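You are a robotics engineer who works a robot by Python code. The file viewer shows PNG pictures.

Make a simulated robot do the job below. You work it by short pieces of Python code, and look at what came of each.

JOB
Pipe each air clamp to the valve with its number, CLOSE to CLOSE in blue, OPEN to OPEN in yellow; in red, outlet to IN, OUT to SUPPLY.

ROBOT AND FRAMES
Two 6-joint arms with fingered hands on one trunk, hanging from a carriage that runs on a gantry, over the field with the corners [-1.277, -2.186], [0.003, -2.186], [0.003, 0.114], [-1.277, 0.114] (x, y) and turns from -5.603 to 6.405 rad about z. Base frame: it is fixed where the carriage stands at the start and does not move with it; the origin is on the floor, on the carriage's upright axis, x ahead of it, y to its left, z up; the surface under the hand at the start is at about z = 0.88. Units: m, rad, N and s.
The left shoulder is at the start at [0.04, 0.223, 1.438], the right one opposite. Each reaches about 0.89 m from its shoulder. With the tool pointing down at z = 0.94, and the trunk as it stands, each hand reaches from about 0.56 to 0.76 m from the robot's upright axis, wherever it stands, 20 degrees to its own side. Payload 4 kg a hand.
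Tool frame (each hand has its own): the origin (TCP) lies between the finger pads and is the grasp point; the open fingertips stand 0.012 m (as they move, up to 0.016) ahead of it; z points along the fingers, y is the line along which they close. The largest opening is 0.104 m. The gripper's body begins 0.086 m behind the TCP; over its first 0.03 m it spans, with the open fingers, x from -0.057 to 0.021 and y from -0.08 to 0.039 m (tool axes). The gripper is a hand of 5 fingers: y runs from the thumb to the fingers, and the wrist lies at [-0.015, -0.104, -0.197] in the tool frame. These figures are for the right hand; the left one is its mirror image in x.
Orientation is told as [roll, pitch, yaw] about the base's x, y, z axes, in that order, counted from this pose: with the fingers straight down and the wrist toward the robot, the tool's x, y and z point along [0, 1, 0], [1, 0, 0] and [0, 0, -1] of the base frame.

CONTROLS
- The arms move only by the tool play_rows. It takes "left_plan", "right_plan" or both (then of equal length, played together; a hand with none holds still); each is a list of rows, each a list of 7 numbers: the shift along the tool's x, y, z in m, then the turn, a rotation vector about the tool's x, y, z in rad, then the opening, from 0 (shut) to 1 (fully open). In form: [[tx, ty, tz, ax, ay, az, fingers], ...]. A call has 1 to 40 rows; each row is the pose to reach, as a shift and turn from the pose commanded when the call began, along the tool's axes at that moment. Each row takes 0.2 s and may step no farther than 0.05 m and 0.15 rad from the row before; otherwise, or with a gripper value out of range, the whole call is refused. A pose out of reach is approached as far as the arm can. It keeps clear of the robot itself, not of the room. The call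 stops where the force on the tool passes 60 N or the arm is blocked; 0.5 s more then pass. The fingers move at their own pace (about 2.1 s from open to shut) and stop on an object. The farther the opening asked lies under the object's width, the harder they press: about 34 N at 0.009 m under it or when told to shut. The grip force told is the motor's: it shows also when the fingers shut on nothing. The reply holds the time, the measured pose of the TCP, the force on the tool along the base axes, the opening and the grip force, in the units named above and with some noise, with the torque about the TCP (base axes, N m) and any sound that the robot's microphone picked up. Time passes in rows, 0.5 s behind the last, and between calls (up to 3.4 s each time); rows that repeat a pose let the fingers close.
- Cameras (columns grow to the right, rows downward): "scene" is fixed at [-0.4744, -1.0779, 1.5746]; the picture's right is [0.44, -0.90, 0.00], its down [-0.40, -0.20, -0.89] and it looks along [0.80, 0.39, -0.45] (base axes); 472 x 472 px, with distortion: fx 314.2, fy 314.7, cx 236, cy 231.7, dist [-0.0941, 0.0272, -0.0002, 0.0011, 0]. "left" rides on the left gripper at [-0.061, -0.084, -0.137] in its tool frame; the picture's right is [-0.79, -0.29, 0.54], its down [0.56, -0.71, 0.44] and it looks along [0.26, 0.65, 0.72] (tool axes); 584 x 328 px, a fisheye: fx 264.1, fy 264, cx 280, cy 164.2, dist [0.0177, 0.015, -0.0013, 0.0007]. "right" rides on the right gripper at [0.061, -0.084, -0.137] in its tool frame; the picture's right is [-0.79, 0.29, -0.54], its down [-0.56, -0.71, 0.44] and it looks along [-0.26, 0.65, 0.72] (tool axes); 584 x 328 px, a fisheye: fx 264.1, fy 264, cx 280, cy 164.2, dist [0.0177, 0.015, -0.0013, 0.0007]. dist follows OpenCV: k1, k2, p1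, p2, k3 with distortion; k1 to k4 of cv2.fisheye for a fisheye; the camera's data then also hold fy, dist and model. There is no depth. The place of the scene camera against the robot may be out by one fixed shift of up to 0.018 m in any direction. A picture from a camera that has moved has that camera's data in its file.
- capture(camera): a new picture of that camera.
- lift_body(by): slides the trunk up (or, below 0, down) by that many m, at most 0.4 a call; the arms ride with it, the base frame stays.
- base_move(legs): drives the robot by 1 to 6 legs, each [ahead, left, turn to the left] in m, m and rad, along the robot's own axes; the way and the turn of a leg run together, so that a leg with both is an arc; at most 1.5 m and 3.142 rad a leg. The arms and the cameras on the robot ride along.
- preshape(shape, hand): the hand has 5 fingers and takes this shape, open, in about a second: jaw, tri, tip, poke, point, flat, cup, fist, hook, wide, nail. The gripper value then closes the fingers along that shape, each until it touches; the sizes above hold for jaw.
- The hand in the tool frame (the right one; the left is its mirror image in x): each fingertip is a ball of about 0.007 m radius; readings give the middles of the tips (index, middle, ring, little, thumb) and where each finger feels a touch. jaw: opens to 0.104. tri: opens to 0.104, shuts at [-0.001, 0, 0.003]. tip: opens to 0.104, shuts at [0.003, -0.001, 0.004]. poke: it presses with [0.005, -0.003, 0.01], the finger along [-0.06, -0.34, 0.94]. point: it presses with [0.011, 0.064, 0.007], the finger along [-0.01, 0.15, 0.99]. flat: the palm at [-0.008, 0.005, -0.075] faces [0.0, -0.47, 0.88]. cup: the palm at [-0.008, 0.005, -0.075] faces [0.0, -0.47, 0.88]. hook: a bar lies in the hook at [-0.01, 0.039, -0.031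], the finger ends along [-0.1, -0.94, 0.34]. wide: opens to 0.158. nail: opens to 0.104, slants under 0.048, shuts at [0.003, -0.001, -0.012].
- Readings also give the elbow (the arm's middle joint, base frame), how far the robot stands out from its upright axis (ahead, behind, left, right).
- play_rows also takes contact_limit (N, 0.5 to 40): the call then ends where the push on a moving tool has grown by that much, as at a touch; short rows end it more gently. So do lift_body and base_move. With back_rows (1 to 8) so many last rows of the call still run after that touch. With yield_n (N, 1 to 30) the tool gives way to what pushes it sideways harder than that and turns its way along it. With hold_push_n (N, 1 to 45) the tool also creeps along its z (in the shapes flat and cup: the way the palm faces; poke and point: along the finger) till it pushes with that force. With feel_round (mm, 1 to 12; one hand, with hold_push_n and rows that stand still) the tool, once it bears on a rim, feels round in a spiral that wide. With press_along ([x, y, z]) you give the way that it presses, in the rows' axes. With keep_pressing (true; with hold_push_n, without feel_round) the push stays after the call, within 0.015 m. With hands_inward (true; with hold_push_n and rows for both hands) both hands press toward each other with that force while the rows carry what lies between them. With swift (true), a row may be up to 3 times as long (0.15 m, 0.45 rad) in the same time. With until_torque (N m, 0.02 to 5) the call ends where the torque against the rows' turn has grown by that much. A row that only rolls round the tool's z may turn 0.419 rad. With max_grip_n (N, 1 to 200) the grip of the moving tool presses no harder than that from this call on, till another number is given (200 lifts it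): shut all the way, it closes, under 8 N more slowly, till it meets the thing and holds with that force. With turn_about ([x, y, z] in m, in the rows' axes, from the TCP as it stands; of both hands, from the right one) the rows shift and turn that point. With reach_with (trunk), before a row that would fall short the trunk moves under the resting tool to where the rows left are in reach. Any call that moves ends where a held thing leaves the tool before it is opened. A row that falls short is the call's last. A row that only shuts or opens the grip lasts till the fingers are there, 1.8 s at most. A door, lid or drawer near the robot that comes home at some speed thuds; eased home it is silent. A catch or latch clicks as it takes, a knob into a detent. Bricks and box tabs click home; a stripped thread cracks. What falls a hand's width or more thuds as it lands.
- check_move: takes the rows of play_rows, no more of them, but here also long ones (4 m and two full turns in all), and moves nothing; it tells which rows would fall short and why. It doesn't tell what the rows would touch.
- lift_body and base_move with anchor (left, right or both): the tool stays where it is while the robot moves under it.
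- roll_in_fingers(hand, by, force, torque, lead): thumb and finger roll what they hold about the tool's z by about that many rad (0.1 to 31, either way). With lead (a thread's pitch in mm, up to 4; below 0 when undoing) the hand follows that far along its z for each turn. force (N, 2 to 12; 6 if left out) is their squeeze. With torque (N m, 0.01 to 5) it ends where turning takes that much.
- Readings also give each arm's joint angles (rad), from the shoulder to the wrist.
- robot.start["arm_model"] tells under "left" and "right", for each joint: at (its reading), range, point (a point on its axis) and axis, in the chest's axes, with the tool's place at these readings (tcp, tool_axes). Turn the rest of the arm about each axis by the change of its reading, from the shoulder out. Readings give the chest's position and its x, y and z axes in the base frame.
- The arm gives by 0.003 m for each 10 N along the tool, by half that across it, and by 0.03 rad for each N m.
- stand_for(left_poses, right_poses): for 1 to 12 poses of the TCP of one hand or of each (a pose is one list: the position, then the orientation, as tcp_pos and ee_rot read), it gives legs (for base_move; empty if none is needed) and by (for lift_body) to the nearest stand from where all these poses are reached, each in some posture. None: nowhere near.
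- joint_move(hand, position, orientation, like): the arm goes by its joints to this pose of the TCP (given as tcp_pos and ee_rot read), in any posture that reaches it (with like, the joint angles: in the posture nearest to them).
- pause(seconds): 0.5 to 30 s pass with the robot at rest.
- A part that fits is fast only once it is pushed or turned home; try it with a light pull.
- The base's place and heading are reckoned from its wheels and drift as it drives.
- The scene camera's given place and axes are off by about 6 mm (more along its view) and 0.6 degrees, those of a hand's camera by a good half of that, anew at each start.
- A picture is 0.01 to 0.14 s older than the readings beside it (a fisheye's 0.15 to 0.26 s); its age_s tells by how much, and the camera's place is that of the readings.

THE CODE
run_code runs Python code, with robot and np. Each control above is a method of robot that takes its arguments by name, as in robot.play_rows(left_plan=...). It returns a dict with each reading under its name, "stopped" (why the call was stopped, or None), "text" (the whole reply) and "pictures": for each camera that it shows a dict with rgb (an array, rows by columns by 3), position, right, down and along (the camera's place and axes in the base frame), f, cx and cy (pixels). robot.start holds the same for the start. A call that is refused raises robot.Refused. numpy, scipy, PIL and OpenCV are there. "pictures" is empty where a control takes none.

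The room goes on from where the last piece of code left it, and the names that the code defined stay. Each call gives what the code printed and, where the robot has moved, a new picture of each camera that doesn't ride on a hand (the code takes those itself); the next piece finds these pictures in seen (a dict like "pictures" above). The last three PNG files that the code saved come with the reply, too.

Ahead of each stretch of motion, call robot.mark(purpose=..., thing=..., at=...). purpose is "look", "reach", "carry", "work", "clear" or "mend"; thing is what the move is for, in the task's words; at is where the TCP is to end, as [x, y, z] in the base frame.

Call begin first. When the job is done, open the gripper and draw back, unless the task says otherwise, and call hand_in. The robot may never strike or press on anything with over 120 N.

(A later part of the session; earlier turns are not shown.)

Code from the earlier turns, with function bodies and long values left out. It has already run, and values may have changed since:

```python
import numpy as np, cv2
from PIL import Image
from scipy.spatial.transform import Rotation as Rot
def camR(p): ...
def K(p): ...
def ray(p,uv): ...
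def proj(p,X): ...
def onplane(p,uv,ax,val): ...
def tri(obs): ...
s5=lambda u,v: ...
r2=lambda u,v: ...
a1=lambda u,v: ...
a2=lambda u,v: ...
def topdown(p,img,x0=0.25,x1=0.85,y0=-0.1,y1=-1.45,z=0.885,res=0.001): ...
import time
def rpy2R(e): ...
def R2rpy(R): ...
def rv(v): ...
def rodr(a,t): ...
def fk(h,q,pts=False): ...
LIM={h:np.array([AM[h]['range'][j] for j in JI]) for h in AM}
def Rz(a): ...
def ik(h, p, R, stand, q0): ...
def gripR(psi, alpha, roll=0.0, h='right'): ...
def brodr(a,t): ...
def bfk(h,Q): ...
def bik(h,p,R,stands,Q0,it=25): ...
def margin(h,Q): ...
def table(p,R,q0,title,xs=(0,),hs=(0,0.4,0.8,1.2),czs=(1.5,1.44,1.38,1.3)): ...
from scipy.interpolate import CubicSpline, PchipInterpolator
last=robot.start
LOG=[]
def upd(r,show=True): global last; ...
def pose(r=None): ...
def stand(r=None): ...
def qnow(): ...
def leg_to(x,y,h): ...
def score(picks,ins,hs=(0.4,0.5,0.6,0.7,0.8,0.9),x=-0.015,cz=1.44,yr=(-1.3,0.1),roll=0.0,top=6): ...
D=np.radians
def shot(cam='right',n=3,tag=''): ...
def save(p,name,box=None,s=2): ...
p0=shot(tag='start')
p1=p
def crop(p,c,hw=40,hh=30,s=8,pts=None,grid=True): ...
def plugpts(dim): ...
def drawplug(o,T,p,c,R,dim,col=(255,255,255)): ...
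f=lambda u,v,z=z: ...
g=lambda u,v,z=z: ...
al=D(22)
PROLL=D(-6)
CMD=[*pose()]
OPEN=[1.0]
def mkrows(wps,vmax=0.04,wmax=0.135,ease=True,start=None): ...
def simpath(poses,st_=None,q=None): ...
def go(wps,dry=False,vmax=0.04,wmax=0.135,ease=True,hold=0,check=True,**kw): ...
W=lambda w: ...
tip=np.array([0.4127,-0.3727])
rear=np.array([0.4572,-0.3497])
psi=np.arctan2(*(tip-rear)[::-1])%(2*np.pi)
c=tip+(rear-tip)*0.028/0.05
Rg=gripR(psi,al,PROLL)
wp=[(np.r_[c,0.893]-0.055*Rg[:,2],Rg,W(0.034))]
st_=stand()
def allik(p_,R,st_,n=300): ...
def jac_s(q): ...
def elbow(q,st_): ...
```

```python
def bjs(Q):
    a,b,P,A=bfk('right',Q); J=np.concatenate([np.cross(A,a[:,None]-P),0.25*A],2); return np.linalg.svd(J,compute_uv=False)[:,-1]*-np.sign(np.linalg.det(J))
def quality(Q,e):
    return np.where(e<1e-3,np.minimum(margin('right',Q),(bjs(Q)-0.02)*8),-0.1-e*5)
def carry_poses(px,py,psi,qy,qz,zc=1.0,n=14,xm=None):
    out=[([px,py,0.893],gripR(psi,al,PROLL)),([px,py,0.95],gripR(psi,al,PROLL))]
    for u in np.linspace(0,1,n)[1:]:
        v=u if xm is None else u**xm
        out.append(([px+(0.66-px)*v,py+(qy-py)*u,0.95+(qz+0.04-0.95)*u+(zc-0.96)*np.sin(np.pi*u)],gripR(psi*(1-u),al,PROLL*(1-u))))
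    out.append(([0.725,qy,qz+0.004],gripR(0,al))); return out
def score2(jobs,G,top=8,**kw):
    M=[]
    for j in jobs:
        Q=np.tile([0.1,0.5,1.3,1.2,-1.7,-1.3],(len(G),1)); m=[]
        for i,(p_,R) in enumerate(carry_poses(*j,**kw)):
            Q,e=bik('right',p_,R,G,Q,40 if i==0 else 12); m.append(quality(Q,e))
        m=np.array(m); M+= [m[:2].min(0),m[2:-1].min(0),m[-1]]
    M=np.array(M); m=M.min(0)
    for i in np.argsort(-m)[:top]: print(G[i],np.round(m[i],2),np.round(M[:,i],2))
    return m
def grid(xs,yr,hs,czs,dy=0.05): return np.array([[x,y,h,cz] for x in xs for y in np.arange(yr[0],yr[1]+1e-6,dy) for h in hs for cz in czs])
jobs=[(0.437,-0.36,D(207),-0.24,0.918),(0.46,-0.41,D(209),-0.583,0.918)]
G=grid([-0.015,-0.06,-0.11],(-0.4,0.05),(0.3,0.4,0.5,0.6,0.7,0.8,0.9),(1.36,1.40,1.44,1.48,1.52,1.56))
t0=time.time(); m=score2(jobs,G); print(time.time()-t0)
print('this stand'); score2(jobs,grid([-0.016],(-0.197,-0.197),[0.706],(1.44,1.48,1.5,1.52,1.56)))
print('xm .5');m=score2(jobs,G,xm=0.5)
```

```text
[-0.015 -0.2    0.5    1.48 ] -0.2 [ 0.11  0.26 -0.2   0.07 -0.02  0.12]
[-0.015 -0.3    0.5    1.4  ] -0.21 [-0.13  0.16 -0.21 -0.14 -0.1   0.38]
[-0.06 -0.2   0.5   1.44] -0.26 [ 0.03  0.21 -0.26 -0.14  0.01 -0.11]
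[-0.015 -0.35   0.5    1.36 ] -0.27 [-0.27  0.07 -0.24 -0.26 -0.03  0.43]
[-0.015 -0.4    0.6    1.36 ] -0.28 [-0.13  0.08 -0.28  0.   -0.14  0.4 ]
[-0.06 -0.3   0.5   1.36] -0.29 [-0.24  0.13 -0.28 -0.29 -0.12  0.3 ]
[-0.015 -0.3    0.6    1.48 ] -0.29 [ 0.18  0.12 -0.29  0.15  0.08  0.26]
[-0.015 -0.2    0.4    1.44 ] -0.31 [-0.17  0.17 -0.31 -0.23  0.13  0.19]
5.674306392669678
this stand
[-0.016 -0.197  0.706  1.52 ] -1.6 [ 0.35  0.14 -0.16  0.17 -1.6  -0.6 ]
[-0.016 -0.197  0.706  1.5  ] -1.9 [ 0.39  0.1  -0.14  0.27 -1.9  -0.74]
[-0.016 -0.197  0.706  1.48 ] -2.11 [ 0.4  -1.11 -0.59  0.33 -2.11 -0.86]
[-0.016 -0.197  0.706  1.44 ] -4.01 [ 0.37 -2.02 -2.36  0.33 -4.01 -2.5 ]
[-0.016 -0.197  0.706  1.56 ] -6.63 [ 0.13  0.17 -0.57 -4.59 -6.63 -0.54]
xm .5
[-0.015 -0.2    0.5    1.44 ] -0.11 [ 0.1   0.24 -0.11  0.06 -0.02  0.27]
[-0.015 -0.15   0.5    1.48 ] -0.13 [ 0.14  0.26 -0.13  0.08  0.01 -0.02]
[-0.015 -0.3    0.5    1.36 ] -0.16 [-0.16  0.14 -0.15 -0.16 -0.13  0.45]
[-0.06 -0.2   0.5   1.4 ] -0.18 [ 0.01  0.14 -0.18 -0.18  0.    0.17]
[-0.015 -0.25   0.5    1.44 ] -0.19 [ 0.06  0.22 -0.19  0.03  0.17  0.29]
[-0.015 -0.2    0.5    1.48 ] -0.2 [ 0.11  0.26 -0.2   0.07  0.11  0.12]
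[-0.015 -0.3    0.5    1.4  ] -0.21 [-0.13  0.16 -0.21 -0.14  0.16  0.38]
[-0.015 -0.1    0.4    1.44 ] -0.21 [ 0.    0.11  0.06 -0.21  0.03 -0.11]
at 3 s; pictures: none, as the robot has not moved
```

```python
def wristpath(px,py,psi,qy,qz,zc=1.0,n=14):
    Wt=np.array([-0.015,-0.104,-0.197]); Ra=gripR(psi,al,PROLL); Rb=gripR(0,al)
    out=[([px,py,0.893],Ra),([px,py,0.95],Ra)]
    wa=np.array([px,py,0.95])+Ra@Wt; wb=np.array([0.67,qy,qz+0.04])+Rb@Wt
    for u in np.linspace(0,1,n)[1:]:
        R=gripR(psi*(1-u),al,PROLL*(1-u)); p_=wa+(wb-wa)*u-R@Wt; p_[2]+=(zc-0.96)*np.sin(np.pi*u); p_[0]=min(p_[0],0.67); out.append((p_,R))
    out.append(([0.725,qy,qz+0.004],Rb)); return out
ys=np.arange(-0.4,0.61,0.05)
for hd,cz in [(0.3,1.44),(0.3,1.36),(0.5,1.44),(0.5,1.50),(0.7,1.44),(0.7,1.50)]:
    print('heading',hd,'cz',cz); print(' '*18+' '.join('%3d'%round(y*100) for y in ys))
    G=np.array([[-0.005,y,hd,cz] for y in ys])
    for psi_,x,z in [(210,0.44,0.893),(180,0.36,0.893),(180,0.44,0.893),(180,0.52,0.893),(150,0.44,0.893),(150,0.55,0.97),(120,0.62,0.98),(90,0.66,0.99),(60,0.67,0.99),(30,0.67,0.98),(0,0.66,0.96),(0,0.725,0.922),(0,0.725,0.974)]:
        best=np.full(len(G),-1.)
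        for q0 in ([0.2,0.4,1.3,1.0,-1.7,-1.2],[0.2,0.5,1.3,0.3,-1.2,0.5],[0.5,0.3,1.0,-0.5,-1.2,2.0]):
            Q,e=bik('right',[x,0,z],gripR(D(psi_),al,PROLL if z<0.9 else 0),G,q0,40); best=np.maximum(best,quality(Q,e))
        print('%3d x%.2f z%.2f   '%(psi_,x,z)+' '.join('%3d'%round(b*100) if b>0 else '  .' for b in best))
```

```text
46  47  50  52  50  41  31  15   .   .   .   .
120 x0.62 z0.98     .   .   .   2   7  14  23  33  44  56  63  62  61  53  45  35  22   .   .   .   .
 90 x0.66 z0.99     .   .   .   .   0   6  13  22  32  43  56  65  64  62  54  45  37  27   8   .   .
 60 x0.67 z0.99     .   .   .   .   .   .   4  10  18  28  39  51  64  64  64  61  53  42  32  22   .
 30 x0.67 z0.98     .   .   .   .   .   .   0   5  11  19  27  37  48  58  58  58  56  53  48  41  29
  0 x0.66 z0.96     .   .   .   .   .   .   .   .   9  15  22  30  39  44  46  47  46  43  39  33  23
  0 x0.72 z0.92     .   .   .   .   .   .   .   .   .   .   .   .   8  13  15  15  11   1   .   .   .
  0 x0.72 z0.97     .   .   .   .   .   .   .   .   .   .   8  18  24  27  29  29  27  23  16   .   .
heading 0.3 cz 1.36
                  -40 -35 -30 -25 -20 -15 -10  -5   0   5  10  15  20  25  30  35  40  45  50  55  60
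210 x0.44 z0.89     .   .   .   .   2   8   .   .   .   .   .   .   .   .   .   .   .   .   .   .   .
180 x0.36 z0.89     .   .   .   .   .   .   5   8   9  15  25  37  48  42  34  29  25  23  19   2   .
180 x0.44 z0.89     .   .   .   .   2   9  19  15  14  15  19  24  28  31  31  28  22  12   .   .   .
180 x0.52 z0.89     .   .   .   .  14  20  28  25  20  18  17  16  16  14  12   8   .   .   .   .   .
150 x0.44 z0.89     .   .   .   .   .   1  13  27  44  55  57  59  52  42  34  29  26  22  12   .   .
150 x0.55 z0.97     .   .   .   .   5  13  23  31  29  31  35  40  46  49  41  34  27  14   .   .   .
120 x0.62 z0.98     .   .   .   .   3  11  20  31  44  55  58  64  64  54  45  37  29  18   .   .   .
 90 x0.66 z0.99     .   .   .   .   .   2  10  19  31  44  58  71  73  67  56  45  36  29  21   2   .
 60 x0.67 z0.99     .   .   .   .   .   .   .   6  15  26  39  53  68  74  68  60  49  38  30  25  17
 30 x0.67 z0.98     .   .   .   .   .   .   .   0   7  15  25  36  49  58  61  65  66  58  50  42  34
  0 x0.66 z0.96     .   .   .   .   .   .   .   0   5  12  20  28  38  40  41  43  47  53  52  48  41
  0 x0.72 z0.92     .   .   .   .   .   .   .   .   .   2  16  24  29  32  34  34  33  30  24  13   .
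  0 x0.72 z0.97     .   .   .   .   .   .   .   .   .  17  26  32  37  40  42  42  41  38  34  26  11
heading 0.5 cz 1.44
                  -40 -35 -30 -25 -20 -15 -10  -5   0   5  10  15  20  25  30  35  40  45  50  55  60
210 x0.44 z0.89     .   .   .   .   .  26  17  10   7   6   7   8  11  13  13  12   9   .   .   .   .
180 x0.36 z0.89     .   .   .   4  11  20  32  42  47  54  64  60  51  43  36  32  28  21   .   .   .
180 x0.44 z0.89     .   .  12  17  24  33  42  43  45  48  53  58  51  43  36  28  16   .   .   .   .
180 x0.52 z0.89     .   .   .   .  11  32  40  45  43  43  43  42  35  26  12   .   .   .   .   .   .
150 x0.44 z0.89     .   .   2   9  16  26  38  52  65  58  51  43  38  39  35  31  24  10   .   .   .
150 x0.55 z0.97     .   9  14  20  28  38  49  57  61  67  62  52  43  35  28  23  16   .   .   .   .
120 x0.62 z0.98     .   6  13  18  26  35  45  57  70  68  61  52  42  35  30  24  18   5   .   .   .
 90 x0.66 z0.99     .   .   7  11  17  25  34  44  57  71  72  65  52  37  22  12  11  17  10   .   .
 60 x0.67 z0.99     .   .   .   6  10  15  22  30  40  52  65  72  72  65  48  31  16   6   2   2   3
 30 x0.67 z0.98     .   .   .   .   2  10  15  22  29  38  49  61  66  67  67  61  50  39  30  23  16
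  0 x0.66 z0.96     .   .   .   .   .   .   .  19  25  33  41  43  44  45  49  54  56  54  48  41  32
  0 x0.72 z0.92     .   .   .   .   .   .   .   .   .   6  18  25  29  32  33  32  30  25  17   .   .
  0 x0.72 z0.97     .   .   .   .   .   .   .   .  10  22  30  36  40  42  43  43  42  38  33  23   .
heading 0.5 cz 1.5
                  -40 -35 -30 -25 -20 -15 -10  -5   0   5  10  15  20  25  30  35  40  45  50  55  60
210 x0.44 z0.89     .   .   .   .   .   .   4  24  23  20  18  17  17  17  15   .   .   .   .   .   .
180 x0.36 z0.89     .   .   5  10  16  24  33  44  55  59  63  64  57  50  42  34  21   .   .   .   .
180 x0.44 z0.89     .   .   .   .  27  34  42  50  53  54  54  51  44  36  25   6   .   .   .   .   .
180 x0.52 z0.89     .   .   .   .   .   .   .  16  23  25  23  16   4   .   .   .   .   .   .   .   .
150 x0.44 z0.89     .   .   8  13  20  29  39  51  60  55  50  46  43  42  36  26   5   .   .   .   .
150 x0.55 z0.97     .   .   8  23  30  38  48  59  61  62  60  54  47  39  31  20   .   .   .   .   .
120 x0.62 z0.98     .   .   9  21  27  35  45  55  61  61  55  48  41  36  32  24   8   .   .   .   .
 90 x0.66 z0.99     .   .   .  15  20  26  34  44  55  62  64  57  47  36  26  19  17  15   .   .   .
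 60 x0.67 z0.99     .   .   .   .  13  18  24  31  40  51  60  62  63  62  52  39  27  16   9   4   .
 30 x0.67 z0.98     .   .   .   .   .   3  18  24  31  39  48  54  56  57  57  56  53  49  39  25   9
  0 x0.66 z0.96     .   .   .   .   .   .   .   .  16  27  34  39  43  45  46  46  45  42  36  28  12
  0 x0.72 z0.92     .   .   .   .   .   .   .   .   .   .   .   .   8  13  14  12   4   .   .   .   .
  0 x0.72 z0.97     .   .   .   .   .   .   .   .   .   1  15  22  27  30  31  30  28  23  13   .   .
heading 0.7 cz 1.44
                  -40 -35 -30 -25 -20 -15 -10  -5   0   5  10  15  20  25  30  35  40  45  50  55  60
210 x0.44 z0.89     .   .   .  19  30  23  20  20  23  27  33  39  43  37  32  26  16   .   .   .   .
180 x0.36 z0.89     6  10  15  22  30  41  55  61  58  54  45  35  28  23  19  18  24  18   .   .   .
180 x0.44 z0.89     .  23  29  36  44  55  60  65  68  62  53  45  37  32  29  24  14   .   .   .   .
180 x0.52 z0.89     .   .   .  30  41  48  53  56  55  51  46  40  34  27  17   .   .   .   .   .   .
150 x0.44 z0.89     8  13  18  26  36  47  61  56  46  33  19   9  15   0   .   .   5   0   .   .   .
150 x0.55 z0.97    22  27  34  42  52  64  72  66  58  46  29  10   2   .   .   .   9   .   .   .   .
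120 x0.62 z0.98    17  25  31  39  49  60  72  67  59  45  25   1   .   .   .   .   .   .   .   .   .
 90 x0.66 z0.99     .  20  24  30  38  48  59  73  74  68  47  19   .   .   .   .   .   .   .   .   .
 60 x0.67 z0.99     .   .  18  22  27  35  43  54  67  75  66  50  26   .   .   .   .   .   .   .   .
 30 x0.67 z0.98     .   .   .   9  22  27  34  42  51  54  54  57  56  41  19   .   .   .   .   .   .
  0 x0.66 z0.96     .   .   .   .   .  10  26  33  31  30  29  29  31  36  44  38  27  16  10  12  17
  0 x0.72 z0.92     .   .   .   .   .   .   .   2  19  28  35  40  43  45  45  44  41  37  28   8   .
  0 x0.72 z0.97     .   .   .   .   .   .   2  21  31  38  37  38  40  44  50  45  38  31  26  20   6
heading 0.7 cz 1.5
                  -40 -35 -30 -25 -20 -15 -10  -5   0   5  10  15  20  25  30  35  40  45  50  55  60
210 x0.44 z0.89     .   .   .   .   .  26  34  31  30  31  33  35  37  32  23   7   .   .   .   .   .
180 x0.36 z0.89     .  14  19  25  32  41  52  64  65  60  54  51  49  45  39  31  18   .   .   .   .
180 x0.44 z0.89     .   .  17  36  44  52  56  59  61  57  53  47  42  35  25   9   .   .   .   .   .
180 x0.52 z0.89     .   .   .   .   6  26  35  39  40  38  34  28  19   2   .   .   .   .   .   .   .
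150 x0.44 z0.89     9  17  22  29  37  47  57  51  44  36  28  26  32  42  34  23   .   .   .   .   .
150 x0.55 z0.97     .  24  35  42  51  61  65  63  57  50  43  39  33  27  23  17   .   .   .   .   .
120 x0.62 z0.98     .  19  32  39  48  57  63  61  53  43  32  20  11  14  19  19   6   .   .   .   .
 90 x0.66 z0.99     .   0  25  32  38  47  56  64  67  62  51  36  20   5   .   .   6  12   .   .   .
 60 x0.67 z0.99     .   .   2  23  29  36  43  52  62  66  68  68  56  40  23   6   .   .   .   7   .
 30 x0.67 z0.98     .   .   .   .  11  27  35  42  50  56  60  63  64  65  61  50  40  30  21  10   .
  0 x0.66 z0.96     .   .   .   .   .   .   8  24  34  41  45  47  49  53  54  50  47  45  42  34  17
  0 x0.72 z0.92     .   .   .   .   .   .   .   .   .   7  18  24  28  30  30  28  23  14   .   .   .
  0 x0.72 z0.97     .   .   .   .   .   .   .   .  17  26  33  38  41  43  43  42  39  34  26   .   .
at 3 s; pictures: none, as the robot has not moved
```

```python
def pathq(cands,st_=None,q0=None,start=None,n=24):
    # quality of many candidate waypoint lists, sampled at n points
    st_=stand() if st_ is None else st_; q0=qnow() if q0 is None else q0; PP=[];RR=[];L=[]
    for wps in cands:
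        rows,poses=mkrows(wps,start=start); idx=np.round(np.linspace(0,len(poses)-1,n)).astype(int)
        PP.append([poses[i][0] for i in idx]); RR.append([poses[i][1] for i in idx]); L.append(np.linalg.norm(np.diff(np.array([a for a,b in poses]),axis=0),axis=1).sum())
    PP=np.array(PP);RR=np.array(RR); G=np.tile(st_,(len(cands),1)); Q=np.tile(q0,(len(cands),1)); m=[]
    for i in range(n):
        Q,e=bik('right',PP[:,i],RR[:,i],G,Q,12); m.append(quality(Q,e))
    return np.array(m).T,np.array(L),Q
def midR(Ra,Rb,u=0.5):
    a=R2rpy(Ra); b=R2rpy(Rb)
    for e in (a,b):
        if e[2]<-2.6: e[2]+=2*np.pi
    return rpy2R(a+(b-a)*u)
def bow(end,pre=[],post=[],dz=0.0,xmax=0.67,want=0.2,st_=None,q0=None,start=None,dxs=(-0.05,0,0.04,0.08,0.12),dys=(-0.15,-0.1,-0.05,0,0.05,0.1,0.15),skip=0):
    a=pre[-1] if pre else (start or CMD); cands=[]; offs=[]
    for dx in dxs:
        for dy in dys:
            pm=(np.array(a[0])+end[0])/2+[dx,dy,dz]
            if pm[0]>xmax: continue
            om=None if len(end)<3 or end[2] is None else end[2]
            cands.append(pre+[(pm,midR(a[1],end[1]),om),end]+post); offs.append((dx,dy))
    m,L,Q=pathq(cands,st_,q0,start); mm=m[:,skip:].min(1); sc=np.minimum(mm,want)-0.5*L; i=int(np.argmax(sc))
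    print('bow',offs[i],'q min %.2f len %.2f'%(mm[i],L[i]),np.round(m[i],2)); return cands[i]
wps=bow(wp[0],dz=0.01,skip=2)
o=go(wps,dry=True); print(np.round(o[:,3:],2))
```

```text
bow (0, 0.1) q min 0.21 len 0.21 [0.14 0.21 0.21 0.27 0.27 0.32 0.35 0.35 0.36 0.36 0.39 0.39 0.39 0.4  0.41 0.41 0.41 0.41 0.41 0.41 0.41 0.41 0.41 0.41]
rows 15 max err 0.0000 min margin 0.33 max dq 0.20 end q [-0.22  0.95  1.58  1.76 -1.56 -1.32]
every row is in reach
right fingertips at the last pose, as now bent (base frame): [[0.422, -0.309, 0.951], [0.438, -0.299, 0.943], [0.501, -0.345, 0.981], [0.518, -0.34, 0.979], [0.484, -0.407, 0.936]]
[[-0.73  0.95  2.17  0.26 -0.71  0.74]
 [-0.67  0.9   2.18  0.34 -0.75  0.6 ]
 [-0.61  0.85  2.18  0.43 -0.78  0.46]
 [-0.57  0.83  2.18  0.52 -0.8   0.34]
 [-0.54  0.82  2.17  0.62 -0.81  0.22]
 [-0.51  0.83  2.15  0.75 -0.81  0.09]
 [-0.47  0.86  2.12  0.93 -0.81 -0.08]
 [-0.43  0.89  2.08  1.13 -0.85 -0.28]
 [-0.37  0.9   2.02  1.31 -0.92 -0.47]
 [-0.33  0.92  1.96  1.47 -1.01 -0.66]
 [-0.3   0.95  1.87  1.61 -1.11 -0.84]
 [-0.28  0.96  1.79  1.71 -1.23 -1.  ]
 [-0.25  0.96  1.69  1.76 -1.38 -1.15]
 [-0.23  0.95  1.62  1.77 -1.5  -1.26]
 [-0.22  0.95  1.58  1.76 -1.56 -1.32]]
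at 3 s; pictures: scene
```

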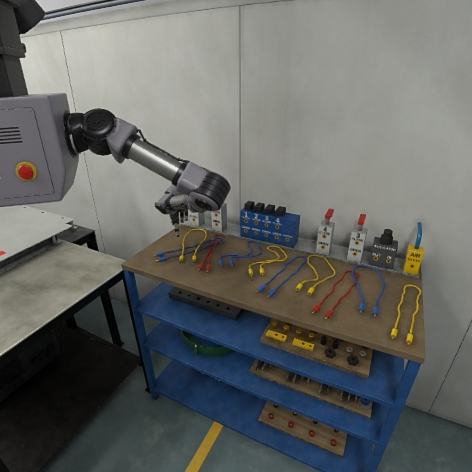

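```python
robot.mark(purpose='reach',thing='yellow hose',at=[float(v) for v in wp[0][0]])
go(wps)
print(last['right_fingertips'],last['right_joint angles'],last['chest position'],last['robot x, y, heading'])
print('cmd err',pose()[0]-CMD[0],Rot.from_matrix(pose()[1]@CMD[1].T).as_rotvec())
p2=shot(); save(p2,'r.png')
```

```text
rows 15 max err 0.0000 min margin 0.33 max dq 0.20 end q [-0.22  0.95  1.58  1.76 -1.56 -1.32]
t 6.8 stop None | tcp [ 0.459  -0.3559  0.9438] rpy [0.383, -0.109, 2.046] F [-0.8, 0.5, 0.4] T [0.01, 0.03, -0.02] w 0.0338 g 0.0
    right joints allow a turn about the tool's z of : [0.873, -0.349]
[[0.0078, 0.0245, 0.0038], [-0.01, 0.0238, 0.0041], [-0.0258, -0.0066, -0.0556], [-0.0412, -0.0097, -0.0604], [-0.0003, -0.0249, 0.0021]] [-0.209, 0.941, 0.0, 1.578, 1.756, -1.564, -1.316] [-0.0163, -0.1986, 1.4378] [-0.0157, -0.1967, 0.706]
cmd err [ 0.0006 -0.0008  0.0001] [ 0.0042  0.0011 -0.0019]
at 7 s; pictures: scene, r.png
```

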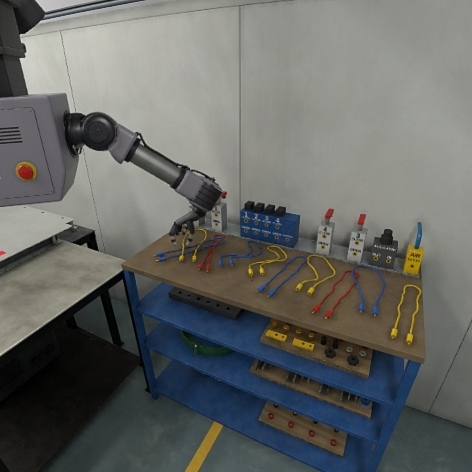

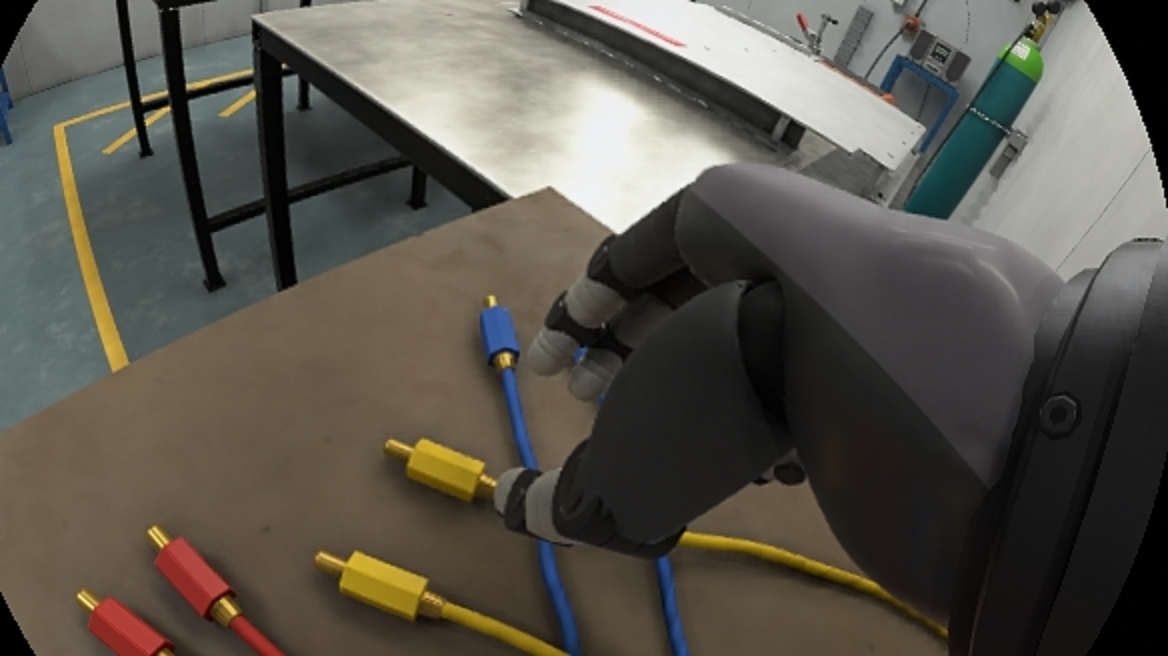

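```python
from scipy.optimize import minimize
from scipy.ndimage import map_coordinates, gaussian_filter
def feat(p,sig):
    key='f%.1f'%sig
    if key not in p:
        im=p['rgb'].astype(np.float32); s=im.sum(2,keepdims=True)+40
        F=np.concatenate([im/s*2.0,np.sqrt(s/765)*0.9],2); p[key]=np.stack([gaussian_filter(F[...,i],sig) for i in range(4)],-1)
    return p[key]
def samp(F,uv): return np.stack([map_coordinates(F[...,i],[uv[:,1],uv[:,0]],order=1,mode='nearest') for i in range(F.shape[2])],1)
def plugR(psi,pitch=0,roll=0): return Rz(psi)@rodr([0,1,0],-pitch)@rodr([1,0,0],roll)
def plugedges(cam,dim,rear=True):
    # cam: camera position in the plug frame; gives points, tangents, weights
    L,Rc,sl,sr,fl,fr=dim; a=np.arange(7)*np.pi/3; V=np.c_[np.zeros(7),Rc*np.cos(a),Rc*np.sin(a)]; ex=np.array([1.,0,0]); P=[];T=[];Wt=[]
    nm=(V[:-1]+V[1:])/2; vis=np.einsum('ij,ij->i',nm,cam-nm)>0
    def add(a,b,n,w):
        for t in (np.arange(n)+.5)/n: P.append(a+(b-a)*t);T.append(b-a);Wt.append(w)
    for i in range(6):
        k=int(vis[i])+int(vis[i-1])
        if k: add(V[i]-ex*L/2,V[i]+ex*L/2,12,1.0 if k==1 else 0.4)
        if vis[i]:
            add(V[i]+ex*L/2,V[i+1]+ex*L/2,4,1.0)
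            if rear: add(V[i]-ex*L/2,V[i+1]-ex*L/2,4,1.0)
    r=np.array([0,cam[1],cam[2]]); r/=np.linalg.norm(r); s=np.cross(ex,r); dist=np.hypot(cam[1],cam[2])
    h0=max(0,(L/2-cam[0])/dist*Rc*0.9)+0.001
    for sg in (1,-1):
        add(ex*(L/2+h0)+sg*s*sr,ex*(L/2+sl-0.001)+sg*s*sr,6,1.5)
        if rear: add(-ex*(L/2+0.002+max(0,(cam[0]+L/2)/dist*Rc*0.9))+sg*s*fr,-ex*(L/2+fl)+sg*s*fr,3,0.7)
    sg=1 if cam[0]<L/2+sl else -1
    for t in np.linspace(-0.8,0.8,5):
        P.append(ex*(L/2+sl)+(sr-0.0005)*(np.sin(t)*s+sg*np.cos(t)*r)); T.append(np.cos(t)*s-sg*np.sin(t)*r); Wt.append(1.5)
    return np.array(P),np.array(T),np.array(Wt)
def edgescore(p,c,R,dim,sig,mask=None,rear=True):
    P,T,w=plugedges(R.T@(p['position']-c),dim,rear); X=P@R.T+c; T=T/np.linalg.norm(T,axis=1)[:,None]
    uv=proj(p,np.r_[X,X+0.001*T@R.T]); n=len(X); t=uv[n:]-uv[:n]; uv=uv[:n]; t/=np.linalg.norm(t,axis=1)[:,None]+1e-9; nr=np.c_[-t[:,1],t[:,0]]*0.7
    F=feat(p,sig); v=samp(F,np.r_[uv+nr,uv-nr]); g=np.linalg.norm(v[:n]-v[n:],axis=1)
    if mask is not None: w=w*samp(mask[...,None],uv)[:,0]
    return (w*g).sum()
DIM=np.array([0.028,0.0097,0.0127,0.004,0.008,0.0047])
def nm(f,x0,step,it=400):
    x0=np.array(x0,float); step=np.array(step,float); n=len(x0)
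    r=minimize(lambda u:f(x0+u*step),np.zeros(n),method='Nelder-Mead',options=dict(initial_simplex=np.r_[np.zeros((1,n)),np.eye(n)],xatol=0.01,fatol=1e-4,maxfev=it)); return x0+r.x*step,-r.fun
def fit_table(p,c,psi,z,mask=None,free_roll=False):
    x=np.array([c[0],c[1],psi,0.])
    for sig in (2.0,1.0,0.5):
        x,s=nm(lambda x:-edgescore(p,np.r_[x[:2],z],plugR(x[2],0,x[3] if free_roll else 0),DIM,sig,mask),x,[0.001*sig,0.001*sig,0.04*sig,0.1])
    return np.r_[x[:2],z],x[2],s
def guess(p,tip,rear,z):
    a=onplane(p,tip,2,z); b=onplane(p,rear,2,z); d=(a-b)/np.linalg.norm(a-b); return a-d*(DIM[0]/2+DIM[2]),np.arctan2(d[1],d[0])%(2*np.pi)
def showfit(items,name,s=9,hw=40,hh=30,cols=2):
    T_=[]
    for p,c,R in items:
        o,T=crop(p,proj(p,c),hw,hh,s); P,_,_=plugedges(R.T@(p['position']-c),DIM)
        for u in T(proj(p,P@R.T+c)): cv2.circle(o,(int(round(u[0])),int(round(u[1]))),2,(255,255,255) ,-1)
        T_.append(o)
    while len(T_)%cols: T_.append(T_[0]*0)
    Image.fromarray(np.vstack([np.hstack(T_[i:i+cols]) for i in range(0,len(T_),cols)])).save(name)
print(tri([(p1,(68.7,268.7)),(p2,r2(489,296))])); print(tri([(p1,(128.6,285.0)),(p2,r2(507,368))]))
c_,ps_=guess(p1,(68.7,268.7),(128.6,285.0),0.889)
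x=np.r_[c_,ps_]
for sig in (2.0,1.0,0.5):
    x,s=nm(lambda x:-sum(edgescore(q,x[:3],plugR(x[3]),DIM,sig) for q in (p1,p2)),x,[0.001*sig]*3+[0.04])
print('blue B',x,s); xb=x
zc=x[2]; items=[]
for q,t_,r_ in [(p2,r2(386,446),r2(497,490)),(p2,r2(317,557),r2(443,607)),(p1,(90,214.7),(145.3,232.7)),(p2,r2(152,529),r2(236,617))]:
    c_,ps_,s=fit_table(q,*guess(q,t_,r_,zc),zc); print(c_,np.degrees(ps_),s); items.append((q,c_,plugR(ps_)))
showfit([(p1,xb[:3],plugR(xb[3])),(p2,xb[:3],plugR(xb[3]))]+items,'a.png')
```

```text
(array([ 0.3592, -0.2829,  0.8873]), [array([-3.1,  4.9]), array([4.1, 1. ])])
(array([ 0.4017, -0.3088,  0.8863]), [array([-2.6,  4.6]), array([4.4, 0.8])])
blue B [ 0.3856 -0.2927  0.8775  2.6347] 16.592332501197234
[ 0.4187 -0.3676  0.8775] 209.1859652473508 10.19948013862595
[ 0.4439 -0.4202  0.8775] 210.64017569549162 10.633137364871798
[ 0.4154 -0.2547  0.8775] 147.8013334546256 13.539484017109498
[ 0.4017 -0.4801  0.8775] 192.84382693091868 9.915294201439247
at 7 s; pictures: a.png
```

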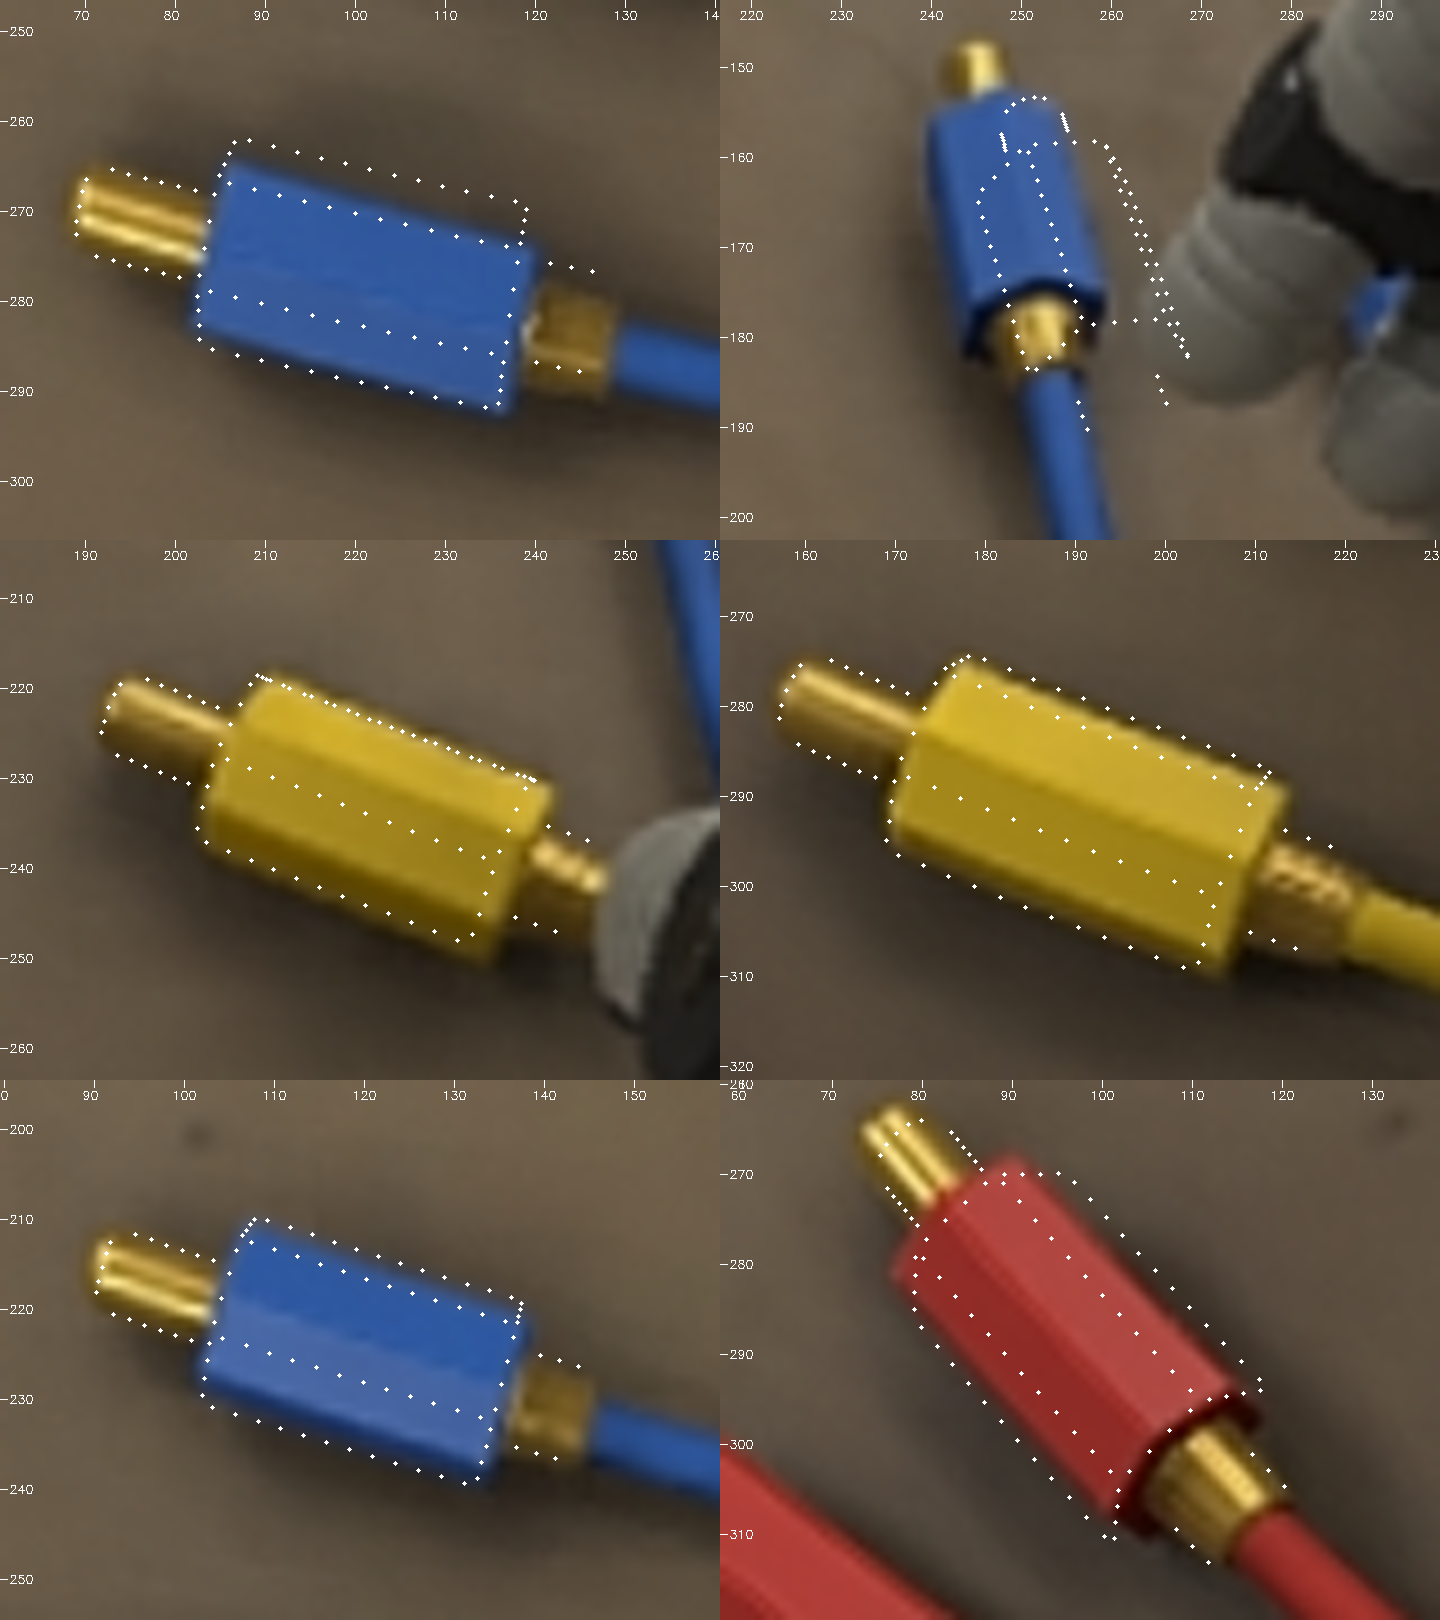

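```python
def ball(p,c,r=0.007):
    d=c-p['position']; d/=np.linalg.norm(d); a=np.cross(d,[0.3,0.5,0.8]); a/=np.linalg.norm(a); b=np.cross(d,a); t=np.linspace(0,2*np.pi,30)
    return proj(p,c+r*(np.outer(np.cos(t),a)+np.outer(np.sin(t),b)))
p1['tips']=np.array(LOG[1]['right_fingertips']); p2['tips']=np.array(LOG[2]['right_fingertips']); p0['tips']=np.array(robot.start['right_fingertips'])
T_=[]
for q,cc in [(p2,(285,180)),(p2,(262,245)),(p1,(298,145)),(p1,(245,298))]:
    o,T=crop(q,cc,40,30,9)
    for i in (0,1,4):
        for u in T(ball(q,q['tcp'][0]+q['tcp'][1]@q['tips'][i])): cv2.circle(o,(int(round(u[0])),int(round(u[1]))),2,(255,0,0),-1)
    T_.append(o)
Image.fromarray(np.vstack([np.hstack(T_[:2]),np.hstack(T_[2:])])).save('a.png')
print((p2['position']-p2['tcp'][0])@p2['tcp'][1], p2['tcp'][1].T@camR(p2)); print((p1['position']-p1['tcp'][0])@p1['tcp'][1], p1['tcp'][1].T@camR(p1))
def enh(o):
    g=o.astype(np.float32); b=cv2.GaussianBlur(g,(0,0),25); return np.clip(128+(g-b)*7,0,255).astype(np.uint8)
tds=[topdown(q,q['rgb'],x0=0.26,x1=0.66,y0=-0.13,y1=-0.58,res=0.0008,z=0.88) for q in (p0,p1,p2)]
Image.fromarray(np.vstack([np.hstack(tds),np.hstack([enh(t) for t in tds])])).save('b.png')
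```

```text
[ 0.0639 -0.084  -0.1349] [[-0.7884 -0.5578 -0.2595]
 [ 0.2888 -0.708   0.6444]
 [-0.5432  0.4331  0.7193]]
[ 0.0623 -0.0861 -0.1365] [[-0.7884 -0.5585 -0.258 ]
 [ 0.2887 -0.7062  0.6465]
 [-0.5432  0.4352  0.718 ]]
at 7 s; pictures: a.png, b.png
```

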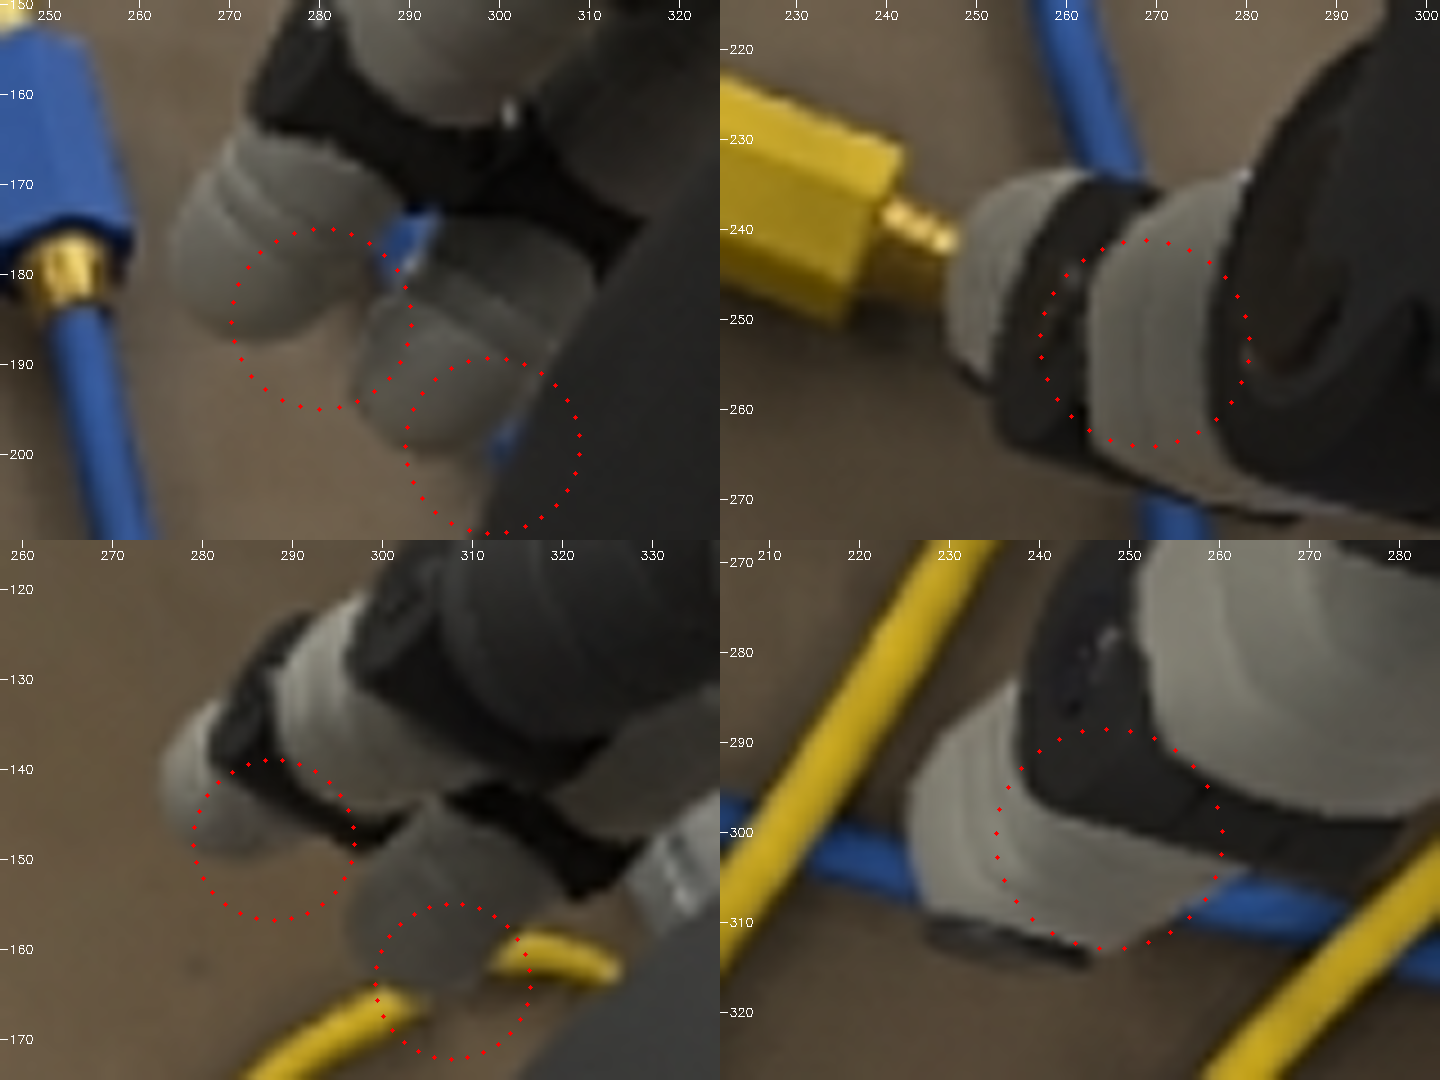

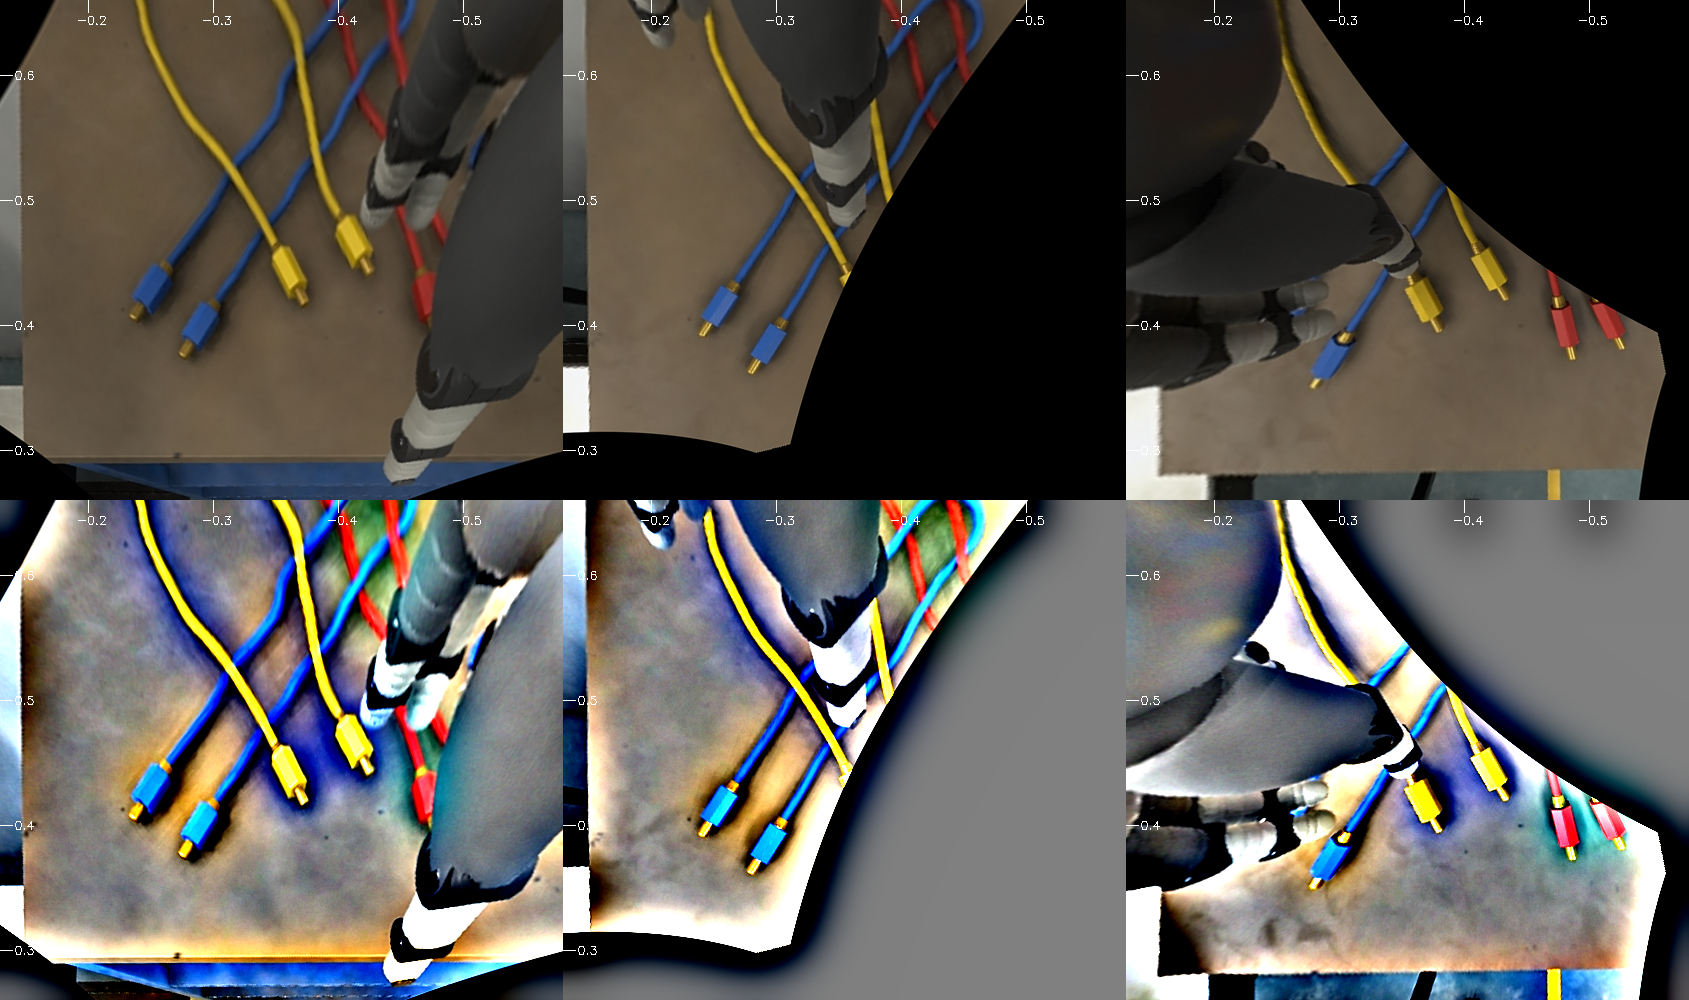

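```python
for i in range(6):
    r=robot.capture(camera='right'); q=r['pictures']['right']
    if i==0: print(r.keys()); print(r['text'][:300])
    if 'right_tcp_pos' in r:
        a,R=pose(r); print(r['time'],a,r['right_ee_rot'],(q['position']-a)@R,q['position'],r['chest position'],r['robot x, y, heading'])
    else: print(q['position'],q['along'],q['right'])
print(p2['position'],p2['tcp'][0],CMD[0],(p2['position']-CMD[0])@CMD[1])
a,b=fk('right',qnow()); ch=np.array(last['chest axes']).T; print(ch@a+last['chest position'])
```

```text
dict_keys(['stopped', 'text', 'taken', 'pictures'])
taken
[ 0.4968 -0.4486  1.0828] [-0.3561  0.6307 -0.6895] [0.7099 0.6625 0.2394]
[ 0.4968 -0.4486  1.0828] [-0.3561  0.6307 -0.6895] [0.7099 0.6625 0.2394]
[ 0.4968 -0.4486  1.0828] [-0.3561  0.6307 -0.6895] [0.7099 0.6625 0.2394]
[ 0.4968 -0.4486  1.0828] [-0.3561  0.6307 -0.6895] [0.7099 0.6625 0.2394]
[ 0.4968 -0.4486  1.0828] [-0.3561  0.6307 -0.6895] [0.7099 0.6625 0.2394]
[ 0.4968 -0.4486  1.0828] [-0.3561  0.6307 -0.6895] [0.7099 0.6625 0.2394]
[ 0.4968 -0.4486  1.0828] [ 0.459  -0.3559  0.9438] [ 0.4584 -0.3551  0.9437] [ 0.0639 -0.0856 -0.1347]
[ 0.4583 -0.3558  0.9433]
at 7 s; pictures: none, as the robot has not moved
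```

```python
def sheet(items,name,hw=20,hh=15,s=9,cols=4,gain=None):
    T_=[]
    for it in items:
        o,T=crop(it[0],it[1],hw,hh,s)
        if gain: g=o.astype(np.float32); o=np.clip(128+(g-np.median(g,(0,1)))*gain,0,255).astype(np.uint8)
        u=T(it[1]); cv2.drawMarker(o,(int(round(u[0])),int(round(u[1]))),(0,255,0),cv2.MARKER_CROSS,7,1)
        if len(it)>2: cv2.putText(o,str(it[2]),(30,o.shape[0]-8),0,0.5,(0,255,255),1)
        T_.append(o)
    while len(T_)%cols: T_.append(T_[0]*0)
    Image.fromarray(np.vstack([np.hstack(T_[i:i+cols]) for i in range(0,len(T_),cols)])).save(name)
def darkspot(p,uv,r=4):
    g=p['rgb'].astype(float).sum(2); uv=np.array(uv,float)
    for k in range(6):
        yy,xx=np.mgrid[int(uv[1])-r-2:int(uv[1])+r+3,int(uv[0])-r-2:int(uv[0])+r+3]; yy=np.clip(yy,0,g.shape[0]-1); xx=np.clip(xx,0,g.shape[1]-1); v=g[yy,xx]; m=np.hypot(xx-uv[0],yy-uv[1])<=r
        w=np.clip((np.percentile(v[m],70)+v[m].min())/2-v,0,None)*m; uv=np.array([(w*xx).sum(),(w*yy).sum()])/w.sum()
    return uv
it=[(p0,darkspot(p0,r2(647,25)),'c1C'),(p0,darkspot(p0,r2(613,63)),'c1O'),(p0,darkspot(p0,r2(772,138)),'v1C'),(p0,darkspot(p0,r2(807,173),3),'v2C'),
    (p1,darkspot(p1,r2(865,635)),'v1O'),(p1,darkspot(p1,r2(931,626)),'v1C'),(p1,(395,227),'c1O'),(p1,r2(378,645),'yL rear'),
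    (p0,darkspot(p0,(118.8,86)),'s1'),(p1,darkspot(p1,(101.5,200.5)),'s1'),(p0,darkspot(p0,(75.5,188)),'s2'),(p2,darkspot(p2,(208,118)),'s2'),
    (p0,darkspot(p0,(267,191)),'s3'),(p2,darkspot(p2,(132.5,264.5)),'s3'),(p2,(244.3,149.3),'bB tip'),(p2,(275,93),'corner')]
for a in it: print(a[2],a[1])
sheet(it,'a.png')
```

```text
c1C [323.2982  12.2779]
c1O [306.2874  31.5159]
v1C [385.9962  68.927 ]
v2C [402.9877  86.1126]
v1O [432.6647 317.2401]
v1C [464.919  312.6361]
c1O (395, 227)
yL rear (188.75, 322.25)
s1 [118.9528  86.0613]
s1 [101.6198 200.9323]
s2 [ 73.963  189.1077]
s2 [211.7679 113.4107]
s3 [266.4492 190.5678]
s3 [132.6607 264.3571]
bB tip (244.3, 149.3)
corner (275, 93)
at 7 s; pictures: a.png
```

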